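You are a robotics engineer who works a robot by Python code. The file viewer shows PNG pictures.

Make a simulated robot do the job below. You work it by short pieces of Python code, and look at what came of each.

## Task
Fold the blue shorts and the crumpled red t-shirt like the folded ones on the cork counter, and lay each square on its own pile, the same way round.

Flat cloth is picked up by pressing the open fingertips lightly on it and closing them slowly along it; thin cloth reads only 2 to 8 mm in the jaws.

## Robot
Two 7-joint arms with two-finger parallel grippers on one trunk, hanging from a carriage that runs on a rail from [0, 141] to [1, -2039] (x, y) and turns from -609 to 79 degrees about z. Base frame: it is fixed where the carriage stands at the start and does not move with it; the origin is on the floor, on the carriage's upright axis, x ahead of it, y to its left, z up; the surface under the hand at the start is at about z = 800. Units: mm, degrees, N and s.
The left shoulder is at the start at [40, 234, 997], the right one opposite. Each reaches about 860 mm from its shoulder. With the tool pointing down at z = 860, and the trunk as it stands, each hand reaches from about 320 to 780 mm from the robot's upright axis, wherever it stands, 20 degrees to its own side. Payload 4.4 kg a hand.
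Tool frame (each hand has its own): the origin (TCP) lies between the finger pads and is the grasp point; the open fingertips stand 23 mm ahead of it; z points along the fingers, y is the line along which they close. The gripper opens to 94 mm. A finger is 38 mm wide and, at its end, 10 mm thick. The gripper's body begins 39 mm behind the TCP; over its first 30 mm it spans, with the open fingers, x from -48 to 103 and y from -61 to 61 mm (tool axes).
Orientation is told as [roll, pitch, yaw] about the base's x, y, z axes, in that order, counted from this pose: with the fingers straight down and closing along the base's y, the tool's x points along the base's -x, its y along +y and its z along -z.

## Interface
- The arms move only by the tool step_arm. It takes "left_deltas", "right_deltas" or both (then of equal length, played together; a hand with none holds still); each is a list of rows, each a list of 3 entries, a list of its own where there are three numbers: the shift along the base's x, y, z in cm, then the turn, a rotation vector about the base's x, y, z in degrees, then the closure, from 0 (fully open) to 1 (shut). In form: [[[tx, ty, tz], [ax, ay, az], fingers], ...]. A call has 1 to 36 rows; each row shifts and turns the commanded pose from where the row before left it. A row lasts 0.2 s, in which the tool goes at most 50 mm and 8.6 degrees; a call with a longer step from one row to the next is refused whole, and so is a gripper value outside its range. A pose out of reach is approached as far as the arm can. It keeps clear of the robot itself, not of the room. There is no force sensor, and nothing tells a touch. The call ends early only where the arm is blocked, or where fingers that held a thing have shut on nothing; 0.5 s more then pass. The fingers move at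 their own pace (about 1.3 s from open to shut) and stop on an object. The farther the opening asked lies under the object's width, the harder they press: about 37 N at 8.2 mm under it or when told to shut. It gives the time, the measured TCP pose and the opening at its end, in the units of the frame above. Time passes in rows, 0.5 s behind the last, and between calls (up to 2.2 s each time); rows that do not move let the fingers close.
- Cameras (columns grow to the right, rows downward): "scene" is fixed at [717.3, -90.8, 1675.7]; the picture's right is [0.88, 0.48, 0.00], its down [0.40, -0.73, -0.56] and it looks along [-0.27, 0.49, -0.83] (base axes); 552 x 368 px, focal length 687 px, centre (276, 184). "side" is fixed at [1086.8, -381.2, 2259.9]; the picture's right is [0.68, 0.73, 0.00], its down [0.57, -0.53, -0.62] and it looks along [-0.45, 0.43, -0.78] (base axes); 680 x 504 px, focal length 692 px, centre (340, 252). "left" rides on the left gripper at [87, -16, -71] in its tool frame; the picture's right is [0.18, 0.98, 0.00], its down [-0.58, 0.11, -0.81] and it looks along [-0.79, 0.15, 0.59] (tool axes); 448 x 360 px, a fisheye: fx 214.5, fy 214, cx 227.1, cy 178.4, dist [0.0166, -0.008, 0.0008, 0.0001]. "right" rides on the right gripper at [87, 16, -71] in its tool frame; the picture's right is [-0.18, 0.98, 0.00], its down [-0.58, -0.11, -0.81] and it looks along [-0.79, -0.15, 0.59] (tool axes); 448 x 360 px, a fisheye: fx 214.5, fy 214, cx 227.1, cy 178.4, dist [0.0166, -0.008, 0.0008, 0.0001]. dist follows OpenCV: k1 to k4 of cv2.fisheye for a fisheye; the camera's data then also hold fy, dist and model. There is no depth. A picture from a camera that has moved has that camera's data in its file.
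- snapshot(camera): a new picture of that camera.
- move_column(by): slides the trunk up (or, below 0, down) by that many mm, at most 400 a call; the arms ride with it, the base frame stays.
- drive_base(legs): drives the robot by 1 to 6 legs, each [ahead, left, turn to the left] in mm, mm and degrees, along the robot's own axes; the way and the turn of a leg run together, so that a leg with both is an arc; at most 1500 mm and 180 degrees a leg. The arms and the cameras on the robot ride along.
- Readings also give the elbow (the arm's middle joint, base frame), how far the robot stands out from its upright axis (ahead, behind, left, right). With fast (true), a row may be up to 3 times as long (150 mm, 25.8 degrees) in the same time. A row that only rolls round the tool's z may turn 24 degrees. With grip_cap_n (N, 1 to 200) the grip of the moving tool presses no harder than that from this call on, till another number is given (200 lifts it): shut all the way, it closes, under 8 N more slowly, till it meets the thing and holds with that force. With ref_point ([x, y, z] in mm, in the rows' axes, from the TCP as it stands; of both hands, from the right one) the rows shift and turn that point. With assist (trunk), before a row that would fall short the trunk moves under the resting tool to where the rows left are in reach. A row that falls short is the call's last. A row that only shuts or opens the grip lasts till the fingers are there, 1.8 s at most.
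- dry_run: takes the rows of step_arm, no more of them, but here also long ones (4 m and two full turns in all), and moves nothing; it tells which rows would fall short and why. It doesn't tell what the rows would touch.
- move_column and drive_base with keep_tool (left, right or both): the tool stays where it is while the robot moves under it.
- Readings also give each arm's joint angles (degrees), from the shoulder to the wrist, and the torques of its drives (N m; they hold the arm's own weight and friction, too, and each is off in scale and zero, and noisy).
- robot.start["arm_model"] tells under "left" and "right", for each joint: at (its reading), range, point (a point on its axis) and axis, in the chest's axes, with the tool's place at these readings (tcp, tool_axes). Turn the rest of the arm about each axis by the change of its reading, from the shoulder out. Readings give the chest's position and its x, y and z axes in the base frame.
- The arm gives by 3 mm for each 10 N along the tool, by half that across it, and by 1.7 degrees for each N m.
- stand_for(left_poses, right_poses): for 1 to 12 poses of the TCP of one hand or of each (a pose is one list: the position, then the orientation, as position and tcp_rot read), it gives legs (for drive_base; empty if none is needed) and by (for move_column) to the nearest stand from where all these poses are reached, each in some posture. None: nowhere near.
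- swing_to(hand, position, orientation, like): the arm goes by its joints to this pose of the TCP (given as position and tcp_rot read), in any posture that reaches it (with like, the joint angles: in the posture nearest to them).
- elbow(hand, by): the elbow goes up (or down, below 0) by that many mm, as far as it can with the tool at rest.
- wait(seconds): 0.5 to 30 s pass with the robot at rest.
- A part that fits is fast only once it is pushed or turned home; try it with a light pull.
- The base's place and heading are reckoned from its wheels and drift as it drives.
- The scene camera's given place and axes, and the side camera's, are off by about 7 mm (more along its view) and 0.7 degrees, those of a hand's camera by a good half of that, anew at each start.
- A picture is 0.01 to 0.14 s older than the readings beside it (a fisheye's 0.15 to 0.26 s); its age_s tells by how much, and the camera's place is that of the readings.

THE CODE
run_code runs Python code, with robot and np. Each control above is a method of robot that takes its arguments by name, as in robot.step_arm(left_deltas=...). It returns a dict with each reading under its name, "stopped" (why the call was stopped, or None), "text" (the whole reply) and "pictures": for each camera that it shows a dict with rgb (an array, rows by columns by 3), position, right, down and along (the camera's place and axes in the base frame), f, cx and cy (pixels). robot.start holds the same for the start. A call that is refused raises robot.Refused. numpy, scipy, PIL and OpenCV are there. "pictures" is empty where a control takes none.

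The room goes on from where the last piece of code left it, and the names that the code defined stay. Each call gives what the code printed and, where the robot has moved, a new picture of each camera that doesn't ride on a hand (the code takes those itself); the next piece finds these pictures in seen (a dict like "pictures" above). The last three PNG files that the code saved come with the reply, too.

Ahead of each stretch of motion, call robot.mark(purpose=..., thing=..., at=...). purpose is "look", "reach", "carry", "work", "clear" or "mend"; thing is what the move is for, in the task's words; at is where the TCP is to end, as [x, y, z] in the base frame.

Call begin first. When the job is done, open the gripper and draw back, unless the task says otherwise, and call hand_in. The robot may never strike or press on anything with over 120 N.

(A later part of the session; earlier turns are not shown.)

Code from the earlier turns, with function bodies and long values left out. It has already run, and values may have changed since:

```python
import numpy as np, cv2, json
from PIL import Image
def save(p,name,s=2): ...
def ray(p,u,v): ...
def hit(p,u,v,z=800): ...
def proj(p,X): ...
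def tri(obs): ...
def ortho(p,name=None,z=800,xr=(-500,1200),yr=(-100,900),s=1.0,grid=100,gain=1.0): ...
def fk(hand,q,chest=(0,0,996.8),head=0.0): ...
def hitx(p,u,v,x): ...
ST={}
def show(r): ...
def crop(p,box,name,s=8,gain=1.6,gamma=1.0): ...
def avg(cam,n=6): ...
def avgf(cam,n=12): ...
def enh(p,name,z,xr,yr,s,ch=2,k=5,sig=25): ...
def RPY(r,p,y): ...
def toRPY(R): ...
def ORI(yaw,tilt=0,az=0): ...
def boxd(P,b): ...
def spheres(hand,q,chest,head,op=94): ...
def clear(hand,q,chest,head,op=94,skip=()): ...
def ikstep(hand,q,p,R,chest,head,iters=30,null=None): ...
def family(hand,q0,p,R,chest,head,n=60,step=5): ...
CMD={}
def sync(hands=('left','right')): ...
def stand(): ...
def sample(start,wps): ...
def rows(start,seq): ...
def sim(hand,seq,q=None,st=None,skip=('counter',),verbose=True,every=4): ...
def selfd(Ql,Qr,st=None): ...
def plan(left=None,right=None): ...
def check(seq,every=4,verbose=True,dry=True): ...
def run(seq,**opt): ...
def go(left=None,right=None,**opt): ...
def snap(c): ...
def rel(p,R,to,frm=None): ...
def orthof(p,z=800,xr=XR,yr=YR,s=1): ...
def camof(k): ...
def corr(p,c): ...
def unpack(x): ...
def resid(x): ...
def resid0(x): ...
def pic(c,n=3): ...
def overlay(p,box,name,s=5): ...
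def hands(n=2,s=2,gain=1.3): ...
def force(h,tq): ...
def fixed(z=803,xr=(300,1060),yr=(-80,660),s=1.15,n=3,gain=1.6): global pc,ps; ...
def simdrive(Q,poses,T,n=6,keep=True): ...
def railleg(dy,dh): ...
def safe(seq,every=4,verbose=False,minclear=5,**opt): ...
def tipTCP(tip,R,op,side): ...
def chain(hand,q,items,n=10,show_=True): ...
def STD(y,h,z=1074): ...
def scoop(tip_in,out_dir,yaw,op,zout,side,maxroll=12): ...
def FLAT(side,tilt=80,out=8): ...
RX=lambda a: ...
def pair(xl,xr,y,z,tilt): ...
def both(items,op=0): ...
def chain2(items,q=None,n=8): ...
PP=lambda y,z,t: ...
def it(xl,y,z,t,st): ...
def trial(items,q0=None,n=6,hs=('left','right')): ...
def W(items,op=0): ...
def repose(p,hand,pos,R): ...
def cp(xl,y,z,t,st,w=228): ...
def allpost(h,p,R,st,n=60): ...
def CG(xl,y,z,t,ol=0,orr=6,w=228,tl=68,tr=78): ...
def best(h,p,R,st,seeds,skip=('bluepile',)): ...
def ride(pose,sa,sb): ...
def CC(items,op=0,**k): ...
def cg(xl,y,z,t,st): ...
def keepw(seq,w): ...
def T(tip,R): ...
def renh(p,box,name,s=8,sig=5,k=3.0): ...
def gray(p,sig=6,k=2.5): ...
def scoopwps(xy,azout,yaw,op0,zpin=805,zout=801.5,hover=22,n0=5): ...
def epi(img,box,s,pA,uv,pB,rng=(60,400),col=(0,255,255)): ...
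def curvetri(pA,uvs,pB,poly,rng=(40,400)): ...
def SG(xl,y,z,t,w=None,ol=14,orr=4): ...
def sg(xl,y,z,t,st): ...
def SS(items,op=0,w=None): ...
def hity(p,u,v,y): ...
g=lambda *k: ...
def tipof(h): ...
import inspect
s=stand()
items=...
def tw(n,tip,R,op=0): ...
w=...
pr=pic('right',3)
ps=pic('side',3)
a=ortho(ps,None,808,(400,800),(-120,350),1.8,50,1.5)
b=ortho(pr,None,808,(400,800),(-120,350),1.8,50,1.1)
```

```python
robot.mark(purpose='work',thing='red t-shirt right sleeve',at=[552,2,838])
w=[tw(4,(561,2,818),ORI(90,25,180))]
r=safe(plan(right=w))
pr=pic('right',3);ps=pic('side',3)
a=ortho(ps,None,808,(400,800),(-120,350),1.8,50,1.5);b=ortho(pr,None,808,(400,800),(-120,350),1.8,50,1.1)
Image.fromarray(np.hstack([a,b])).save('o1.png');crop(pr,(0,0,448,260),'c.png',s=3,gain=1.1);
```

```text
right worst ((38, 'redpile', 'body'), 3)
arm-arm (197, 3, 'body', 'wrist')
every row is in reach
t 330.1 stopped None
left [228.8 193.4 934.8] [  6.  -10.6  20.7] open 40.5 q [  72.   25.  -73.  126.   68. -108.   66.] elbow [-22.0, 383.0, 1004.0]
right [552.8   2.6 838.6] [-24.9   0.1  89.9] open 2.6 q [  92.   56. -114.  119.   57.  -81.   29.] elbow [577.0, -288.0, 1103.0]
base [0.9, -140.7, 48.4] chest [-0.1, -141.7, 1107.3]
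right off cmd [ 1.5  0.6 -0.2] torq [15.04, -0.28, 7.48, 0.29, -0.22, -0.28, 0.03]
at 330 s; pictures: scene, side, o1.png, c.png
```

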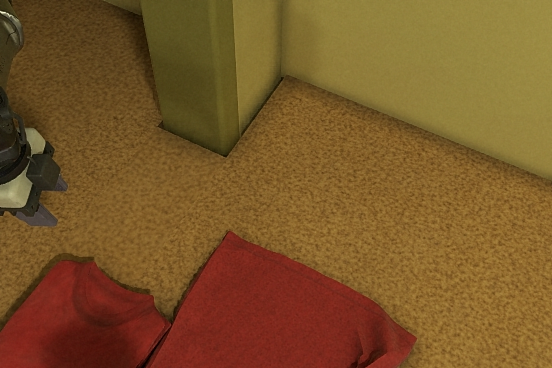

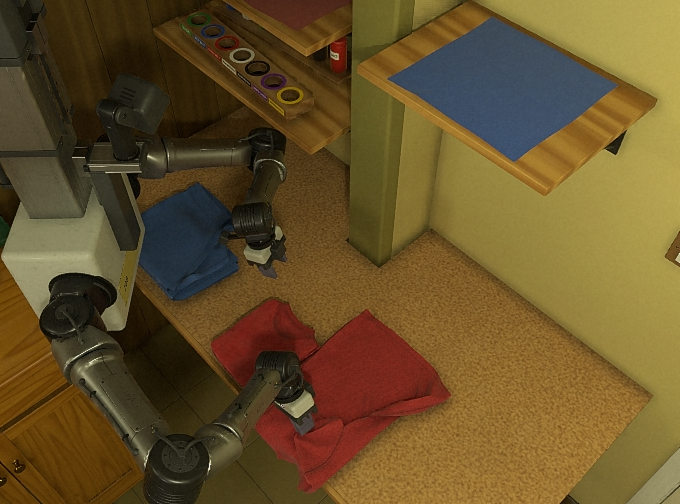

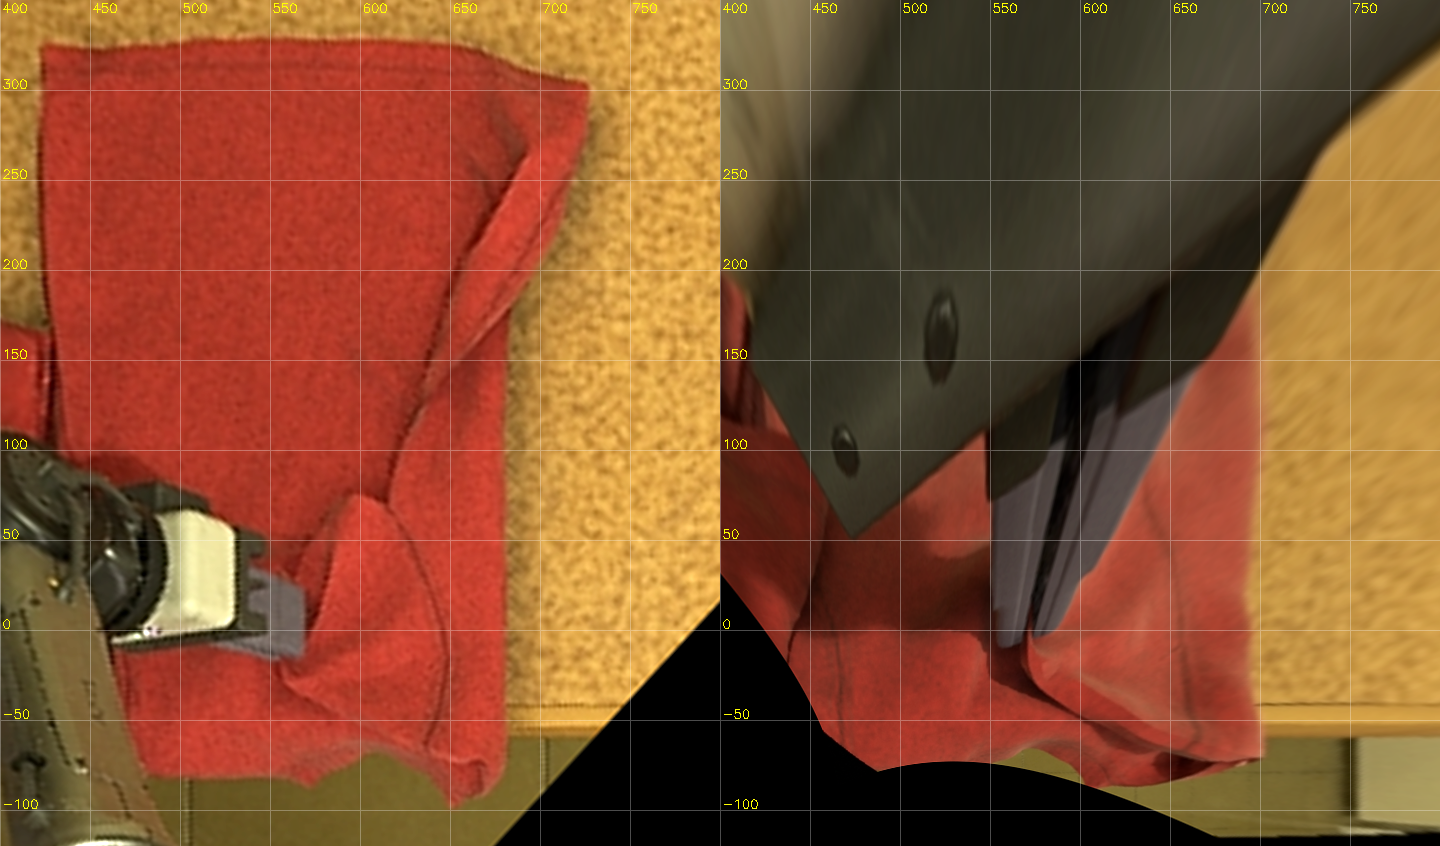

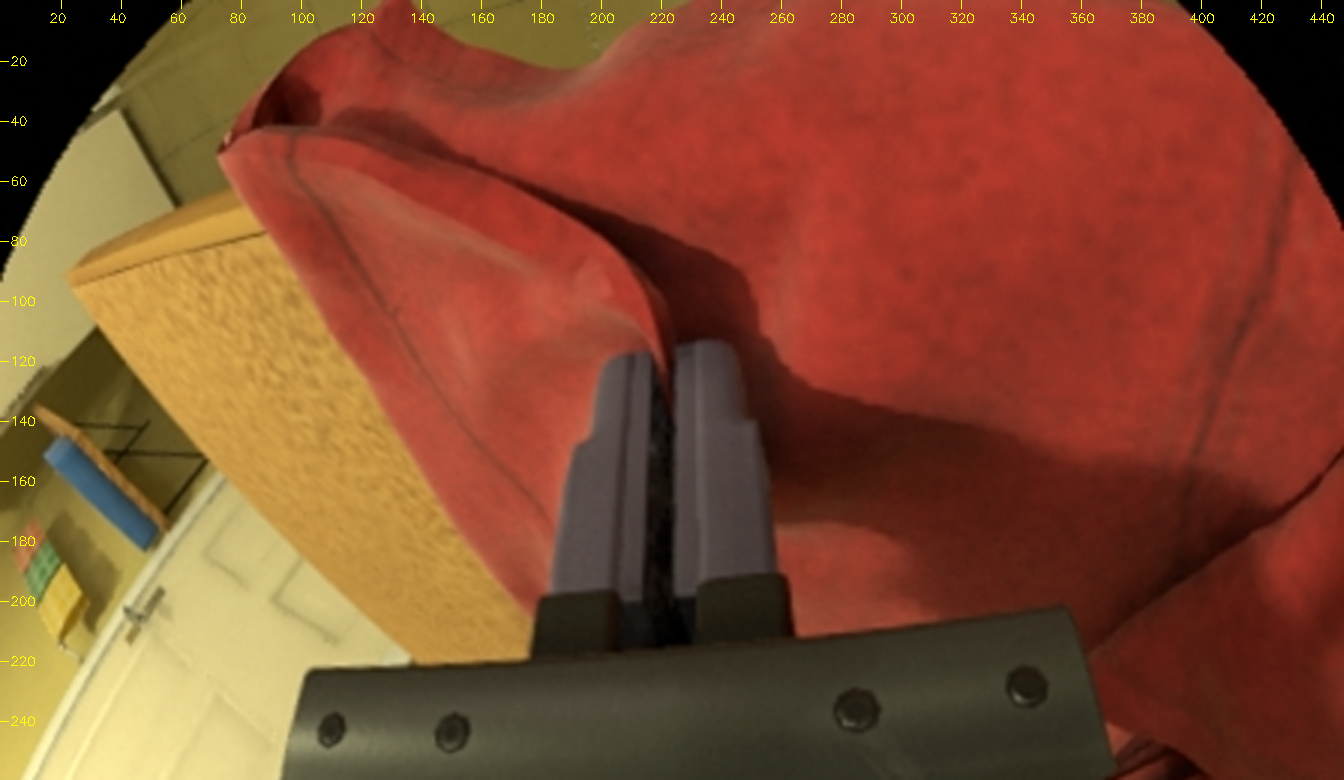

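```python
robot.mark(purpose='clear',thing='red t-shirt right sleeve',at=[520,5,890])
w=[tw(3,(557,2,824),ORI(90,25,180),26),tw(3,(530,4,848),ORI(90,15,180),34),tw(5,(455,30,900),ORI(90,0,180),60)]
r=safe(plan(right=w))
pr=pic('right',4);ps=pic('side',3);pl=pic('left',3)
a=ortho(ps,None,808,(350,750),(-120,350),1.8,50,1.5);b=ortho(pr,None,835,(350,750),(-120,350),1.8,50,1.1)
Image.fromarray(np.hstack([a,b])).save('o1.png');crop(pr,(60,0,400,220),'c.png',s=4,gain=1.1);crop(pl,(0,60,240,220),'d.png',s=5,gain=1.1);
```

```text
right worst ((38, 'redpile', 'body'), 0)
arm-arm (140, 10, 'body', 'body')
every row is in reach
t 332.9 stopped None
left [228.7 193.4 934.9] [  6.  -10.6  20.6] open 40.5 q [  71.   25.  -74.  126.   68. -108.   66.] elbow [-24.0, 382.0, 1007.0]
right [455.8  30.1 923.4] [-0.1  0.  89.9] open 60.4 q [  96.   53. -103.  123.   89.  -82.   28.] elbow [577.0, -270.0, 1133.0]
base [0.9, -140.7, 48.4] chest [-0.1, -141.7, 1113.2]
right off cmd [0.8 0.1 0.4] torq [15.07, -0.88, 7.57, -0.68, 0.19, 0.16, -0.02]
at 333 s; pictures: scene, side, o1.png, c.png, d.png
```

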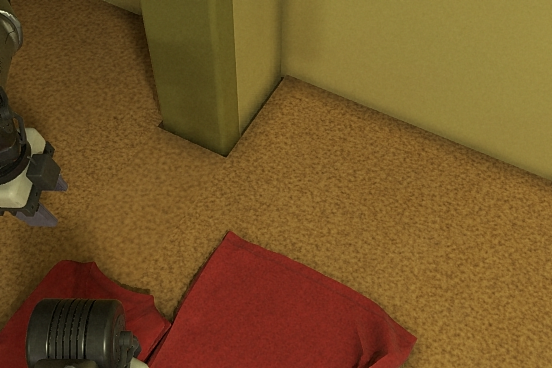

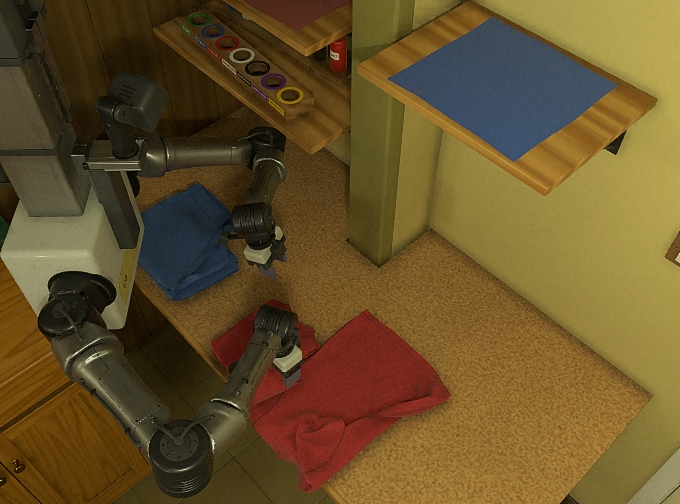

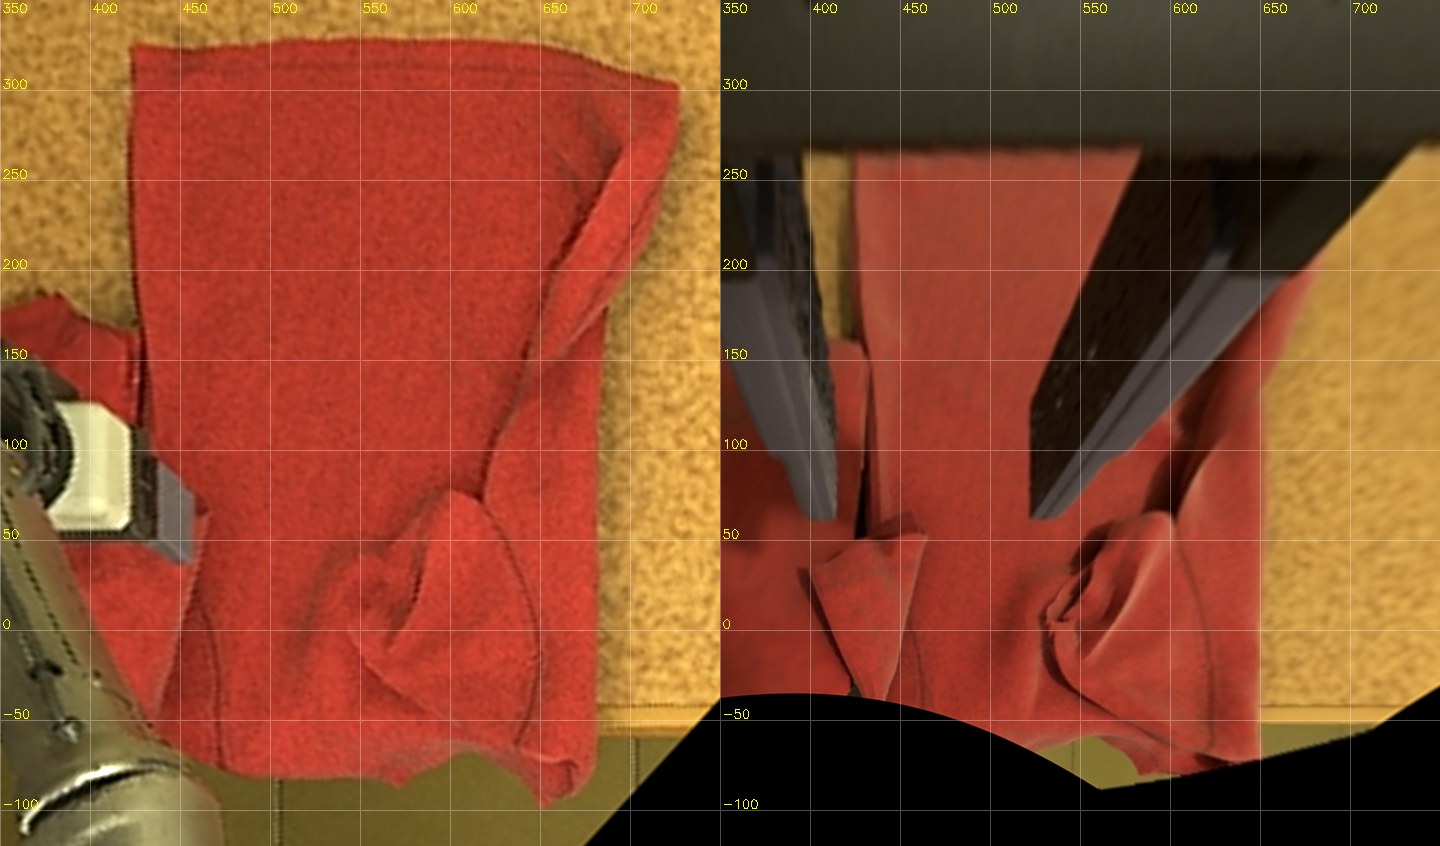

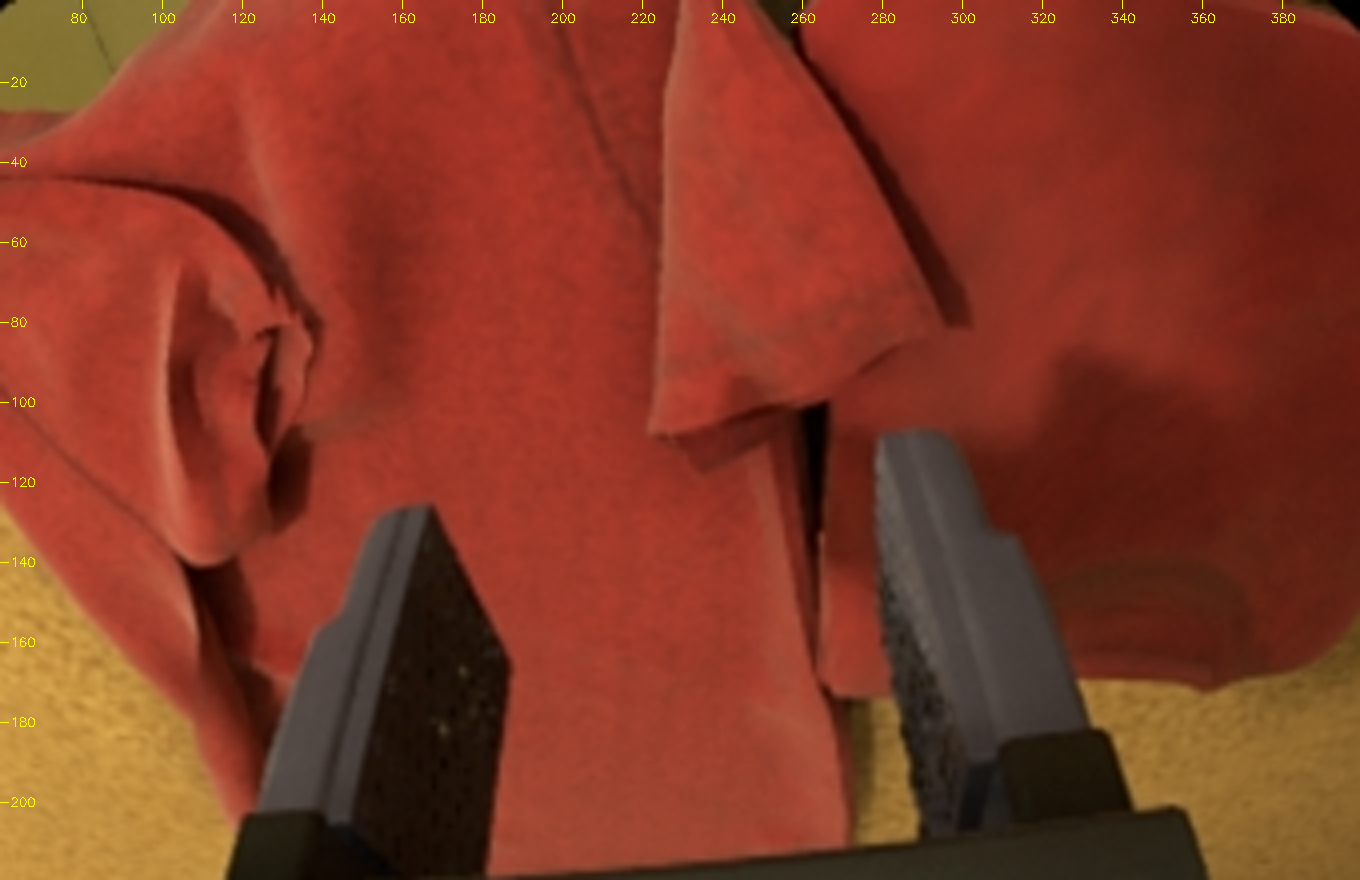

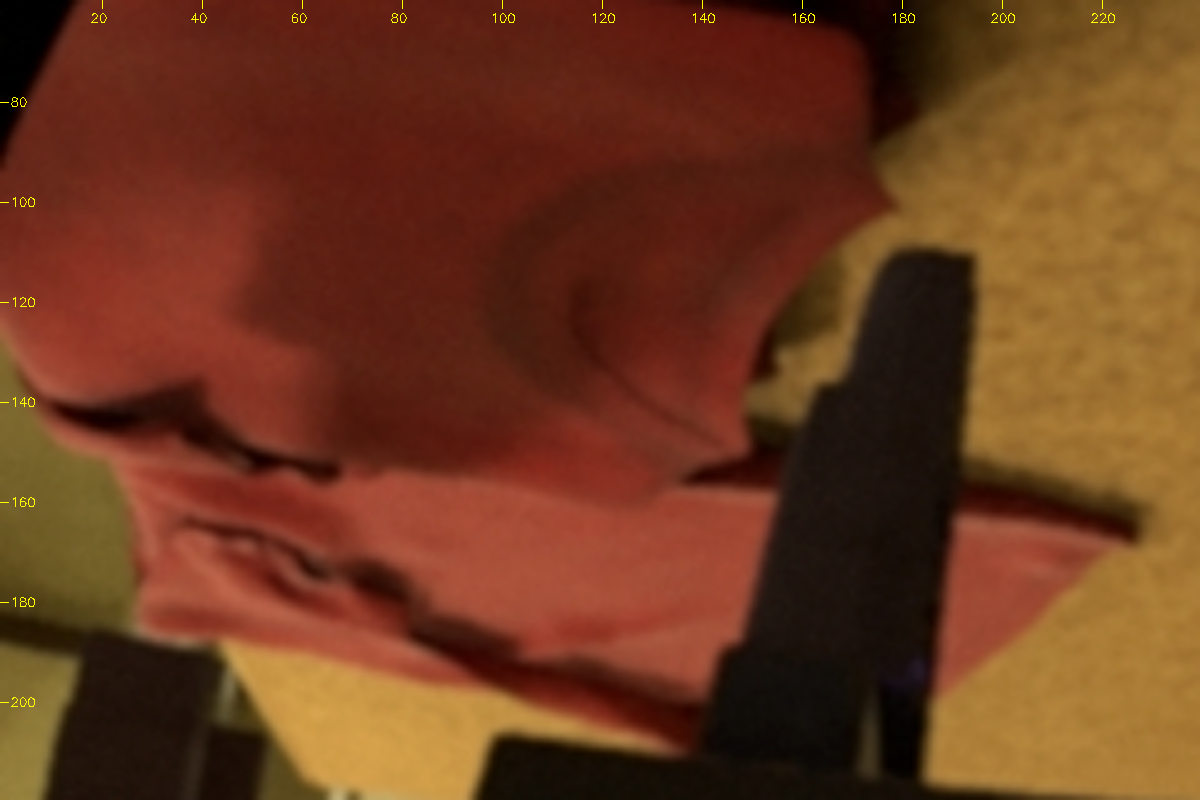

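```python
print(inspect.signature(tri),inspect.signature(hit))
def sidepx(x,y,z=803): return proj(ps,np.array([x,y,z],float))
for name,(sx,sy),(u,v) in [('top',(384,36),(294,83)),('crease end',(463,65),(222,108)),('lower',(455,78),(235,117))]:
    try: print(name,tri(ps,sidepx(sx,sy),pr,(u,v)))
    except Exception as e: print(e)
for z in (835,845,855):
    print(z,[np.round(hit(pr,*uv,z)) for uv in [(294,83),(222,108),(235,117),(259,12),(229,0),(225,60)]])
a=ortho(pr,None,842,(360,520),(-50,110),5,10,1.1);b=ortho(gray(pr),None,842,(360,520),(-50,110),5,10,1.0)
Image.fromarray(np.hstack([a,b])).save('o1.png')
```

```text
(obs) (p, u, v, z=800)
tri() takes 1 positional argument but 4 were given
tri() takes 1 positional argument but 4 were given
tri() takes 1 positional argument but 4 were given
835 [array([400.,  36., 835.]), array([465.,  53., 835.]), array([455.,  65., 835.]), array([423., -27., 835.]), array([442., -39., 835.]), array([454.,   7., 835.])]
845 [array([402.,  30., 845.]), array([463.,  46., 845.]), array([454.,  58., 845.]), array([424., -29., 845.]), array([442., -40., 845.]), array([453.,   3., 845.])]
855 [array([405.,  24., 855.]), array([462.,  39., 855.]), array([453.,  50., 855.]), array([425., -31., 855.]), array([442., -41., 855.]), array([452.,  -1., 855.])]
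at 333 s; pictures: o1.png
```

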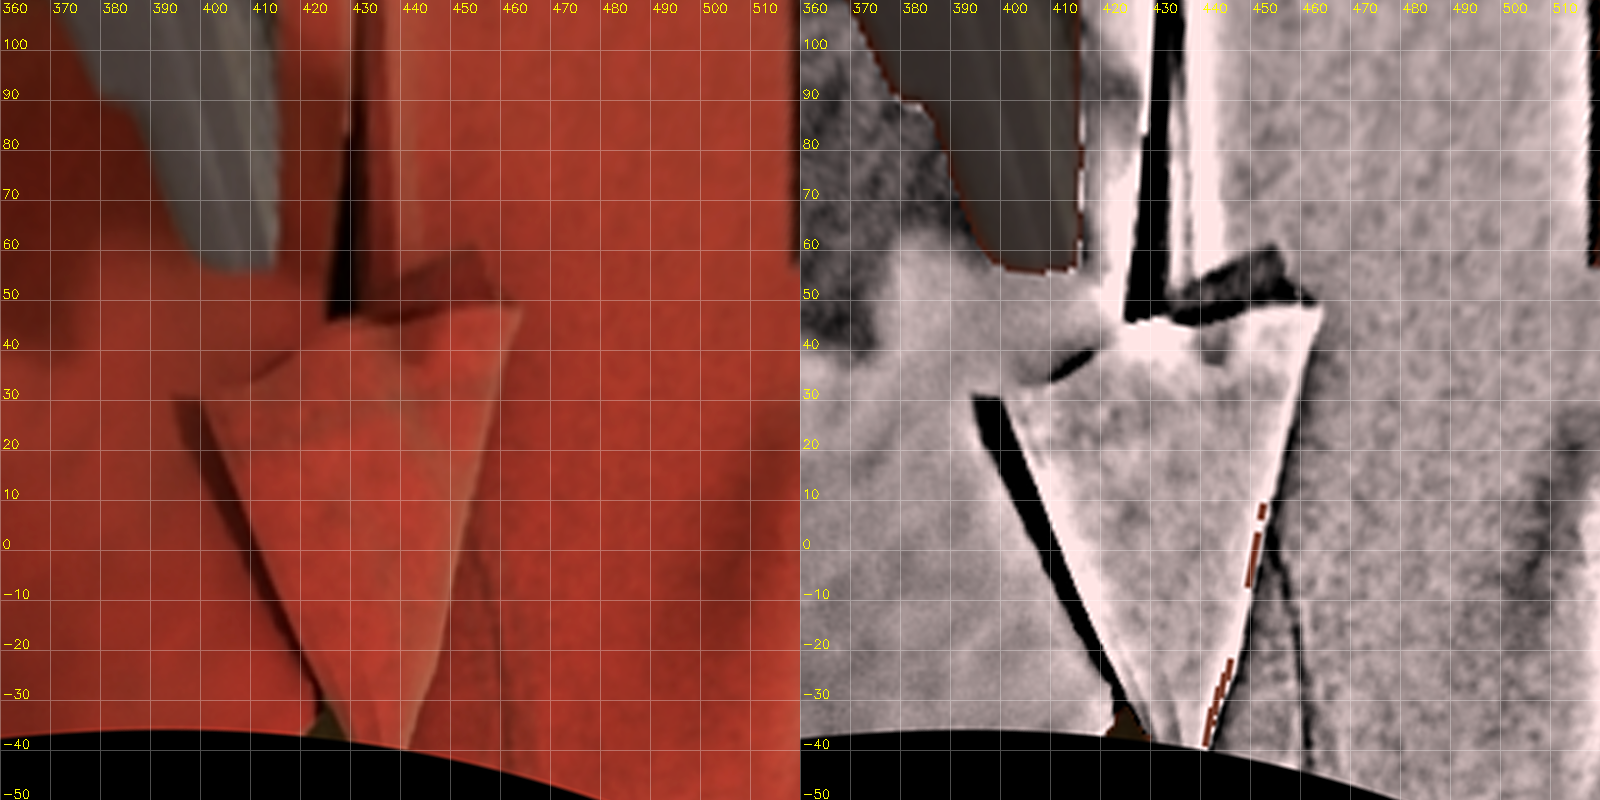

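```python
for name,(sx,sy),(u,v) in [('top',(384,36),(294,83)),('crease end',(463,65),(222,108)),('lower',(455,78),(235,117))]:
    print(name,tri([(ps,*sidepx(sx,sy)),(pr,u,v)]))
print(tri([(pl,39,138),(pr,294,83)]))
crop(ps,(220,330,360,470),'c.png',s=8,gain=1.7);
```

```text
top (array([406.5,  22.9, 854. ]), [2.4, 2.4])
crease end (array([468.5,  61.9, 818.9]), [2.0, 2.0])
lower (array([458.6,  76.2, 816.7]), [3.0, 3.0])
(array([401.2,  29.9, 842.9]), [1.5, 1.5])
at 333 s; pictures: c.png
```

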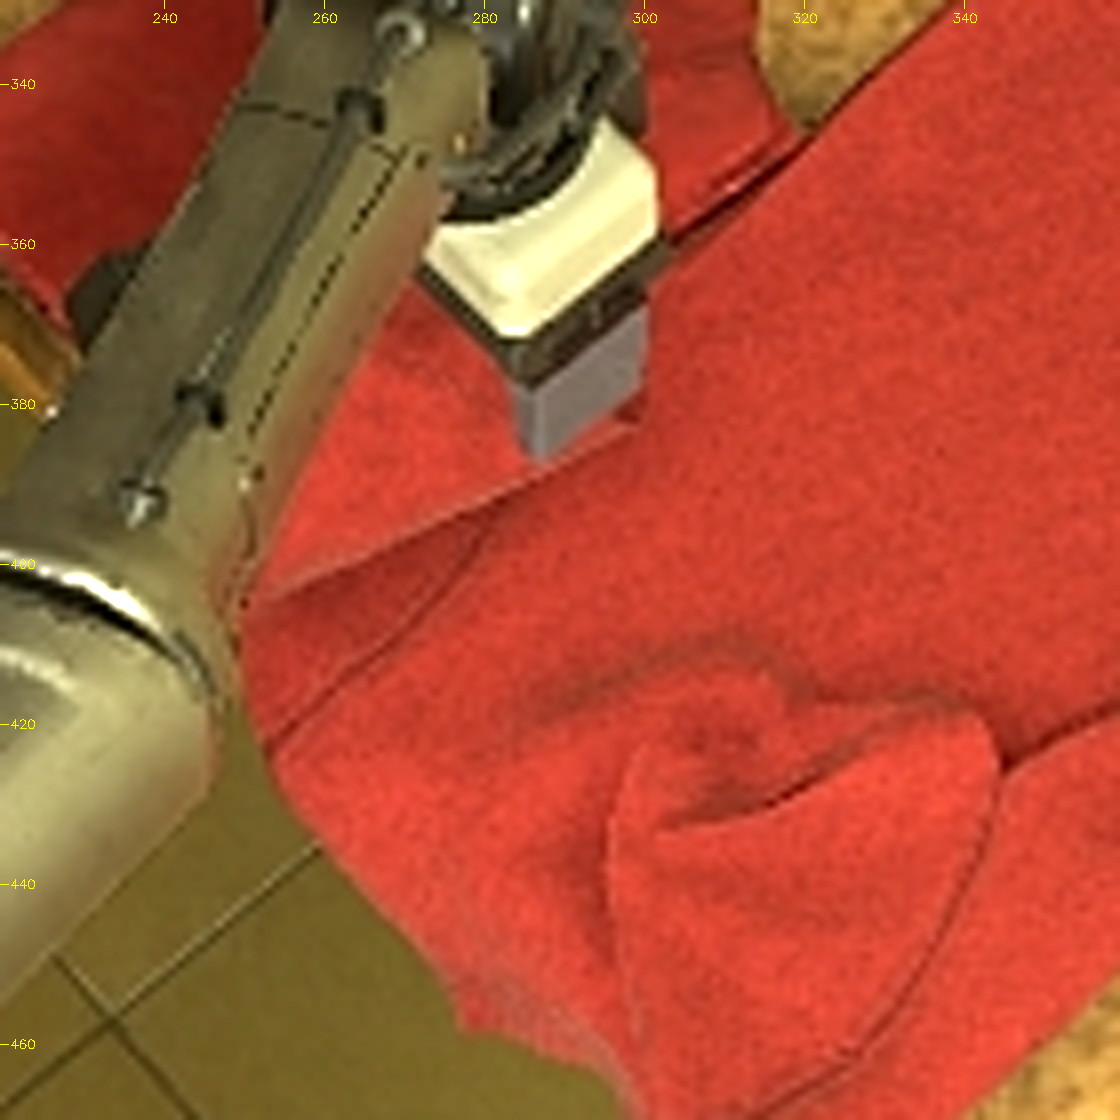

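```python
print([j['range'] for j in robot.start['arm_model']['right']['joints']] if 'joints' in robot.start['arm_model']['right'] else robot.start['arm_model']['right'])
prA=pr;plA=pl
s=stand()
def it_(tip,R): return (T(tip,R),R,s)
items=[(CMD['right'][0],CMD['right'][1],s),it_((415,30,865),ORI(27)),it_((415,30,840),ORI(27)),it_((425,12,890),ORI(45)),it_((490,5,912),ORI(75)),it_((560,5,890),ORI(100,10,10)),it_((625,5,825),ORI(115,25,25))]
chain('right',ST['right_joint angles'],items);
```

```text
{'at': [121.7, -16.83, -132.42, 11.14, -34.26, 110.91, -153.13], 'range': [[-66.0, 170.0], [-23.0, 147.0], [-147.0, 147.0], [2.0, 144.0], [-164.0, 164.0], [-115.0, 115.0], [-172.0, 172.0]], 'point': [[40.0, -161.4, 0.0], [40.0, -234.4, 0.0], [131.5, -201.8, 56.5], [350.4, -103.8, 166.9], [436.7, -79.9, 228.6], [620.9, 13.2, 308.5], [621.1, 13.3, 253.5]], 'axis': [[0.0, -1.0, 0.0], [0.5255, 0.0, -0.8508], [0.8144, 0.2896, 0.503], [-0.5541, 0.6456, 0.5254], [0.8323, 0.4207, 0.3609], [-0.4512, 0.8924, 0.0004], [0.0037, 0.0024, -1.0]], 'slides': [False, False, False, False, False, False, False], 'tcp': [621.5, 13.6, 146.5], 'tool_axes': [[-1.0, 0.0009, -0.0037], [0.0009, 1.0, 0.0024], [0.0037, 0.0024, -1.0]]}
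  start [  96.   53. -103.  123.   89.  -82.   28.] 0 0
   [415.  30. 888.] [  91.   50. -103.  127.   83.  -80.   99.] el [ 577. -247. 1113.] err 0 (92, 'redpile', 'body')
   [415.  30. 863.] [  89.   49. -105.  126.   80.  -78.   99.] el [ 576. -244. 1100.] err 0 (67, 'redpile', 'body')
   [425.  12. 913.] [  95.   54. -103.  129.   87.  -81.   79.] el [ 577. -273. 1127.] err 0 (72, 'redpile', 'body')
   [490.   5. 935.] [  98.   59. -102.  122.   90.  -83.   36.] el [ 574. -309. 1136.] err 0 (119, 'redpile', 'body')
   [564.   6. 913.] [  94.   60. -101.  104.  100.  -83.   -9.] el [ 575. -312. 1121.] err 0 (139, 'redpile', 'body')
   [634.   9. 846.] [  85.   50. -102.   75.  109.  -91.  -44.] el [ 576. -252. 1084.] err 0 (154, 'redpile', 'body')
at 333 s; pictures: none, as the robot has not moved
```

```python
robot.mark(purpose='reach',thing='red t-shirt left sleeve',at=[415,30,863])
r=safe(plan(right=[tw(8,(415,30,862),ORI(27),46)]))
pr=pic('right',5)
crop(pr,(100,0,380,200),'c.png',s=5,gain=1.2)
a=ortho(pr,None,840,(360,500),(-50,110),5,10,1.1);b=ortho(prA,None,840,(360,500),(-50,110),5,10,1.1)
Image.fromarray(np.hstack([a,b])).save('o1.png');print(pr['position'],prA['position'])
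```

```text
right worst ((89, 'redpile', 'body'), 7)
arm-arm (111, 6, 'body', 'body')
every row is in reach
t 334.9 stopped None
left [228.8 193.5 934.9] [  6.  -10.6  20.7] open 40.5 q [  71.   25.  -73.  126.   68. -108.   66.] elbow [-23.0, 383.0, 1006.0]
right [416.3  30.1 885.1] [ 0.2 -0.1 26.7] open 46.4 q [  92.   50. -104.  127.   83.  -79.   99.] elbow [577.0, -248.0, 1111.0]
base [0.9, -140.7, 48.4] chest [-0.0, -141.6, 1110.4]
right off cmd [1.3 0.1 0.1] torq [14.51, 0.04, 7.22, -0.21, 0.08, 0.12, 0.03]
[331.83272232   4.89933669 957.98785002] [439.27497473 -57.08916287 996.18669895]
at 335 s; pictures: scene, side, c.png, o1.png
```

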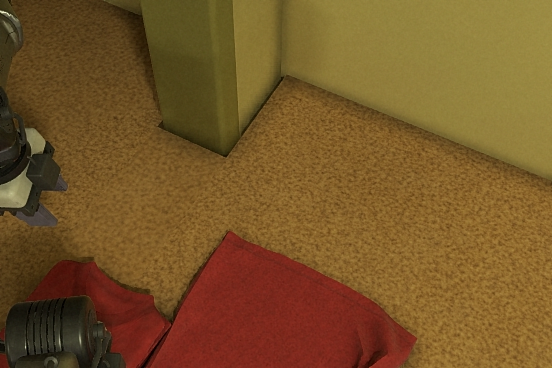

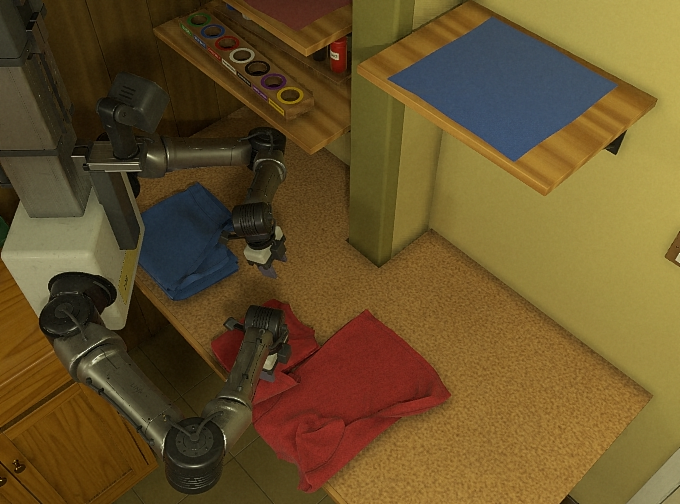

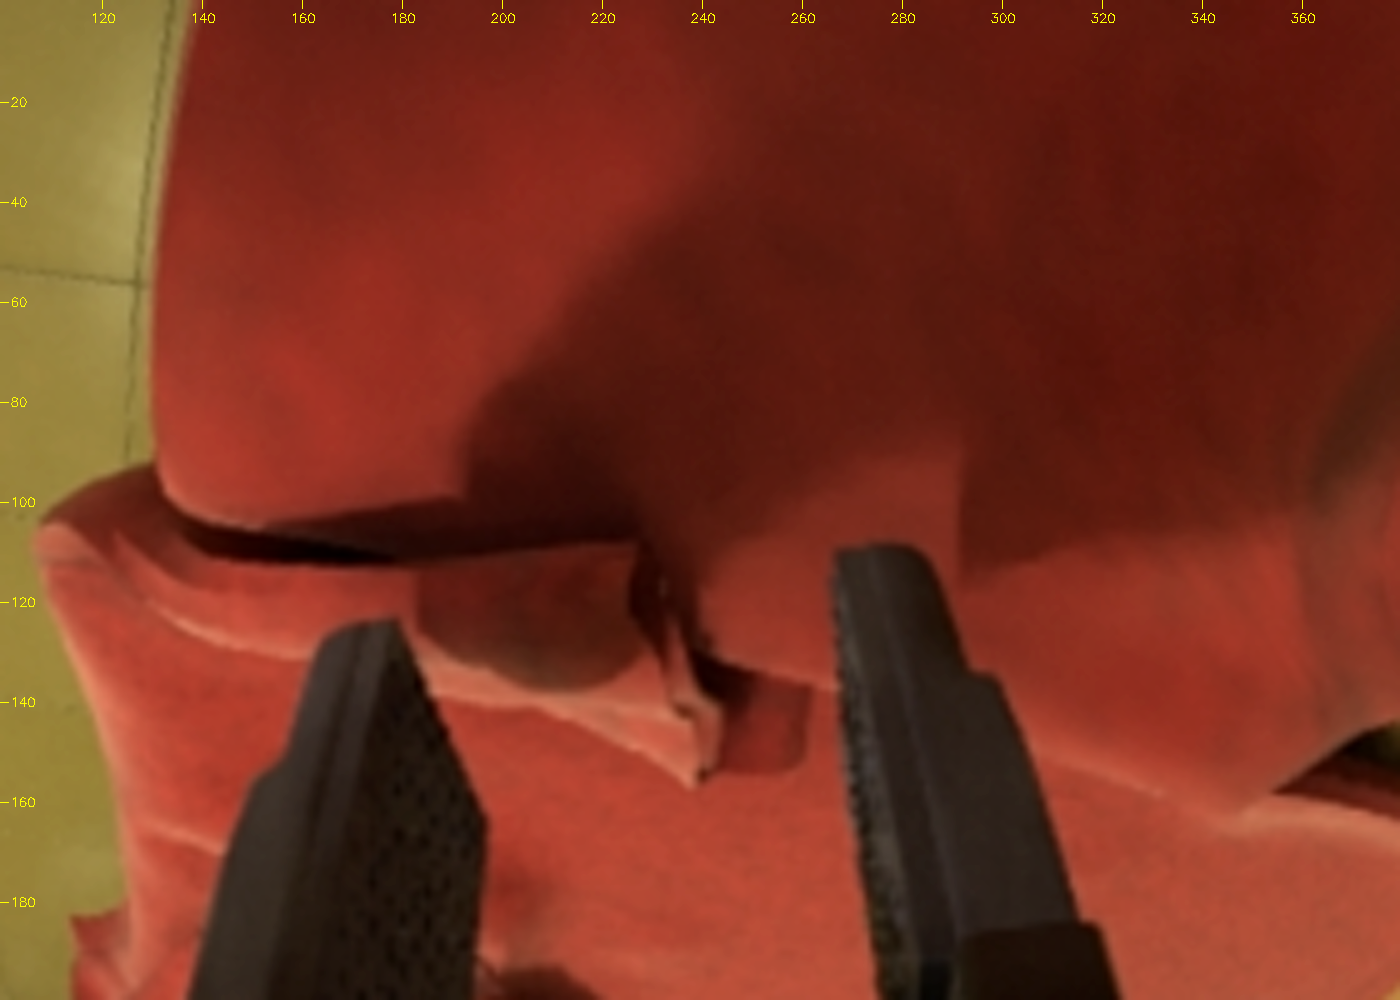

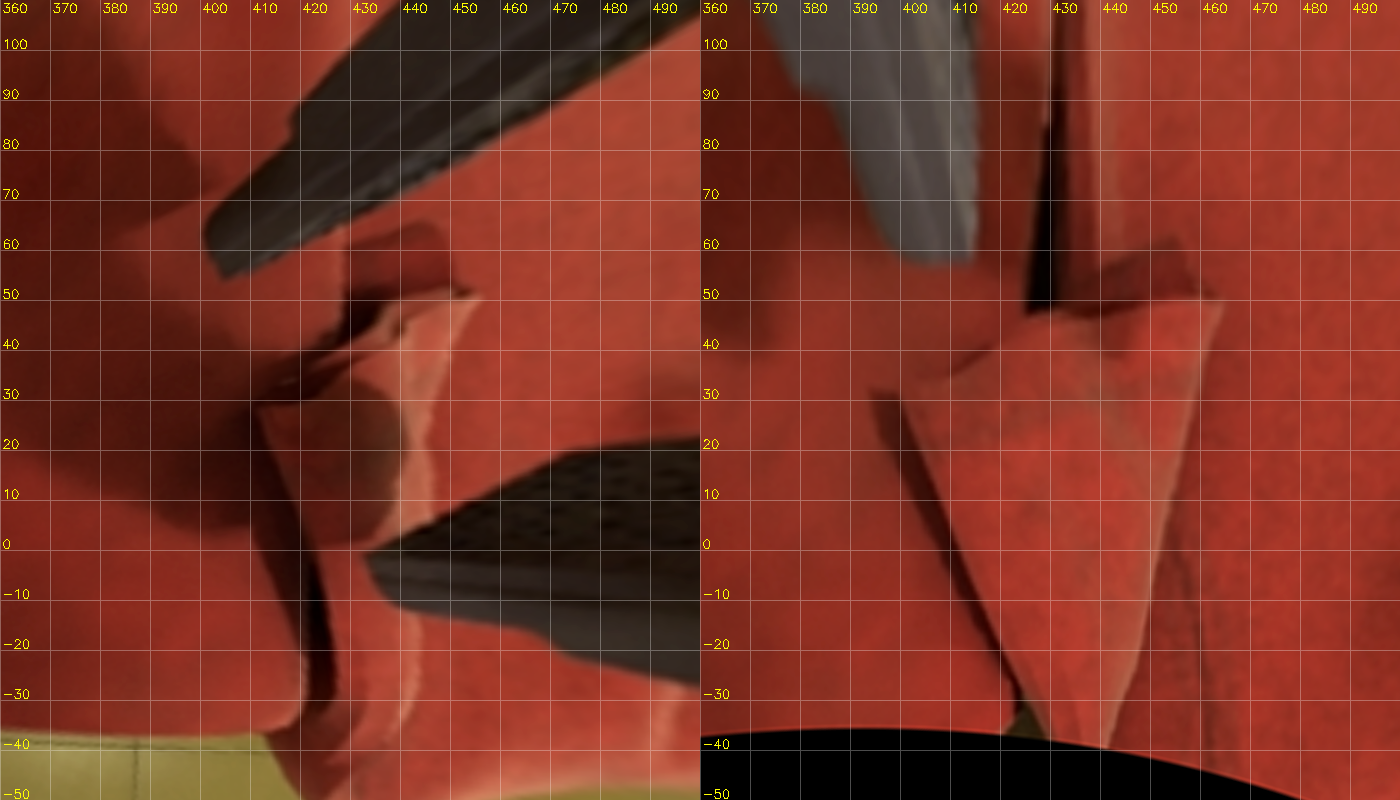

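```python
print('corner',tri([(prA,293.5,83),(pr,227,108)]))
print('crease end',tri([(prA,222,108),(pr,239,157)]))
crop(pr,(190,80,270,170),'c.png',s=12,gain=2.6,gamma=.75)
crop(prA,(215,55,310,130),'d.png',s=12,gain=1.5)
for z in (834,837,840,843,846,849):
    print(z,'edgeB',[np.round(hit(pr,*uv,z)[:2],1) for uv in [(250,134),(262,137),(310,149),(330,157)]],'edgeA',[np.round(hit(prA,*uv,z)[:2],1) for uv in [(266.5,104),(266,125),(264.5,150)]])
```

```text
corner (array([404.2,  26.5, 850.8]), [0.2, 0.2])
crease end (array([465.6,  55.6, 830.7]), [0.3, 0.3])
834 edgeB [array([433.9,  53.5]), array([434. ,  63.8]), array([433.5, 109.8]), array([436.2, 135.2])] edgeA [array([424.9,  55.8]), array([426.9,  80.7]), array([430.4, 116.3])]
837 edgeB [array([431.4,  52.4]), array([431.6,  62.3]), array([431.1, 107.2]), array([433.6, 132.1])] edgeA [array([425.2,  53.7]), array([427.1,  78.2]), array([430.6, 113.1])]
840 edgeB [array([429. ,  51.2]), array([429.1,  60.9]), array([428.6, 104.7]), array([431.1, 128.9])] edgeA [array([425.4,  51.6]), array([427.4,  75.6]), array([430.8, 109.9])]
843 edgeB [array([426.5,  50. ]), array([426.6,  59.5]), array([426.2, 102.2]), array([428.6, 125.7])] edgeA [array([425.7,  49.5]), array([427.6,  73.1]), array([430.9, 106.7])]
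846 edgeB [array([424. ,  48.8]), array([424.2,  58.1]), array([423.7,  99.6]), array([426.1, 122.6])] edgeA [array([426. ,  47.4]), array([427.8,  70.5]), array([431.1, 103.5])]
849 edgeB [array([421.6,  47.7]), array([421.7,  56.7]), array([421.2,  97.1]), array([423.6, 119.4])] edgeA [array([426.2,  45.4]), array([428.1,  68. ]), array([431.3, 100.3])]
at 335 s; pictures: c.png, d.png
```

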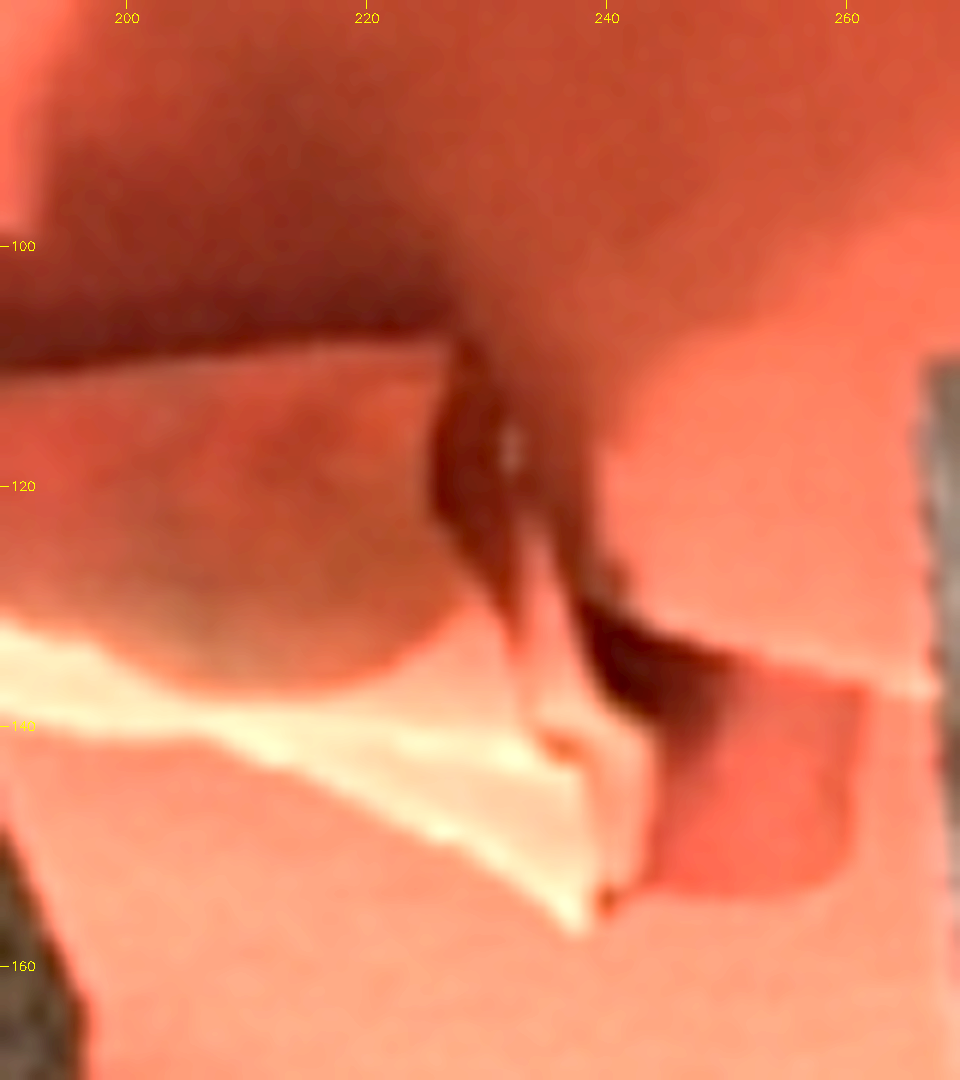

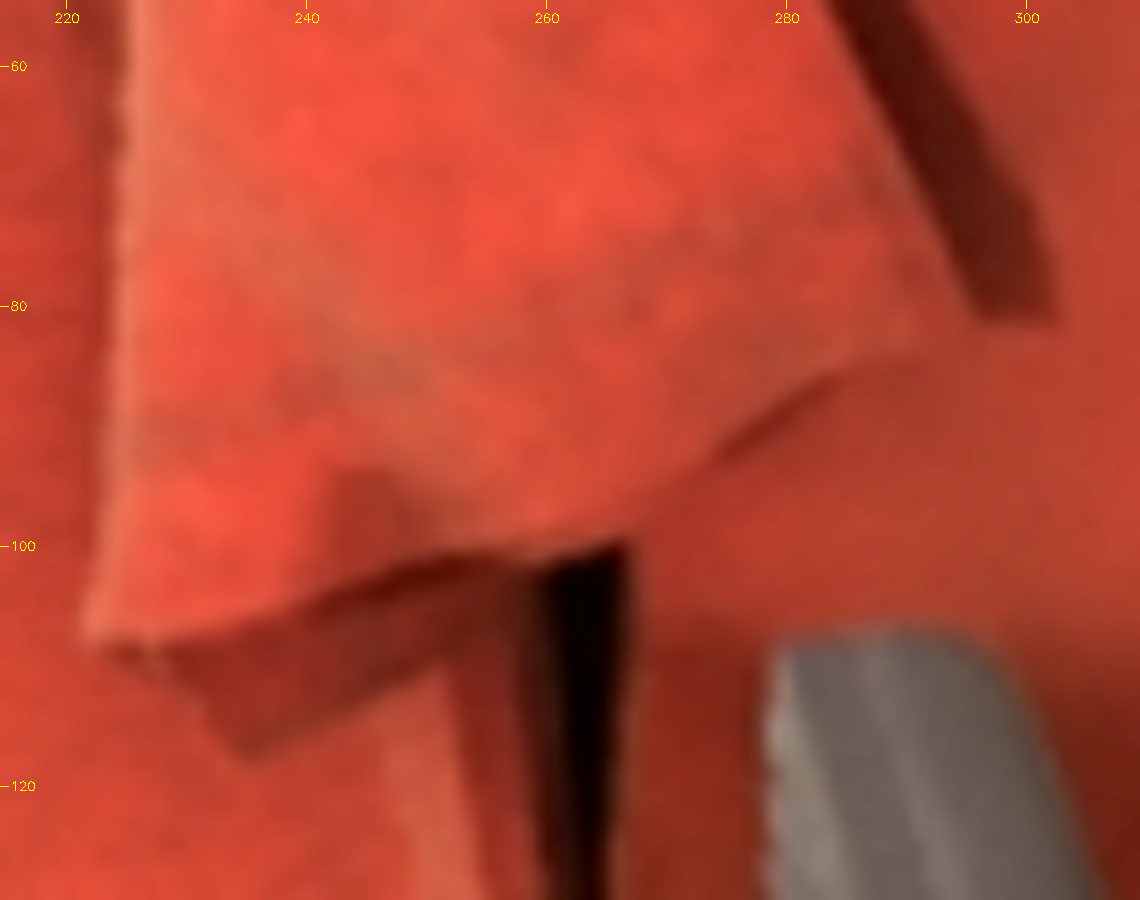

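```python
prB=pr
e_=np.array([np.cos(np.radians(117)),np.sin(np.radians(117))])
p_,R_=scoop(np.array([425,9.5,849.]),e_,27,46,847,1 if ORI(27)[:2,1]@e_<0 else -1)
print(p_,R_[:,2])
r=safe(plan(right=[(4,p_,R_,46)]))
pr=pic('right',5)
crop(pr,(150,60,330,180),'c.png',s=8,gain=2.2,gamma=.75)
a=ortho(pr,None,841,(360,500),(-50,110),5,10,1.8);b=ortho(prB,None,841,(360,500),(-50,110),5,10,1.8)
Image.fromarray(np.hstack([a,b])).save('o1.png');print(pr['position'])
```

```text
[412.36393398  34.29967593 870.98421955] [ 0.01681446 -0.03300024 -0.99931389]
right worst ((73, 'redpile', 'body'), 3)
arm-arm (111, 3, 'body', 'cam')
every row is in reach
t 336.1 stopped None
left [228.8 193.3 934.9] [  6.  -10.6  20.7] open 40.5 q [  71.   25.  -73.  126.   68. -108.   66.] elbow [-23.0, 383.0, 1006.0]
right [413.7  34.8 871.1] [-2.  -0.1 26.8] open 46.4 q [  92.   47. -106.  125.   82.  -79.  100.] elbow [576.0, -232.0, 1109.0]
base [0.9, -140.7, 48.4] chest [-0.0, -141.7, 1110.2]
right off cmd [1.3 0.5 0.1] torq [15.0, -0.57, 6.81, -0.15, 0.13, -0.04, 0.05]
[327.81086052  11.94043675 943.18247119]
at 336 s; pictures: scene, side, c.png, o1.png
```

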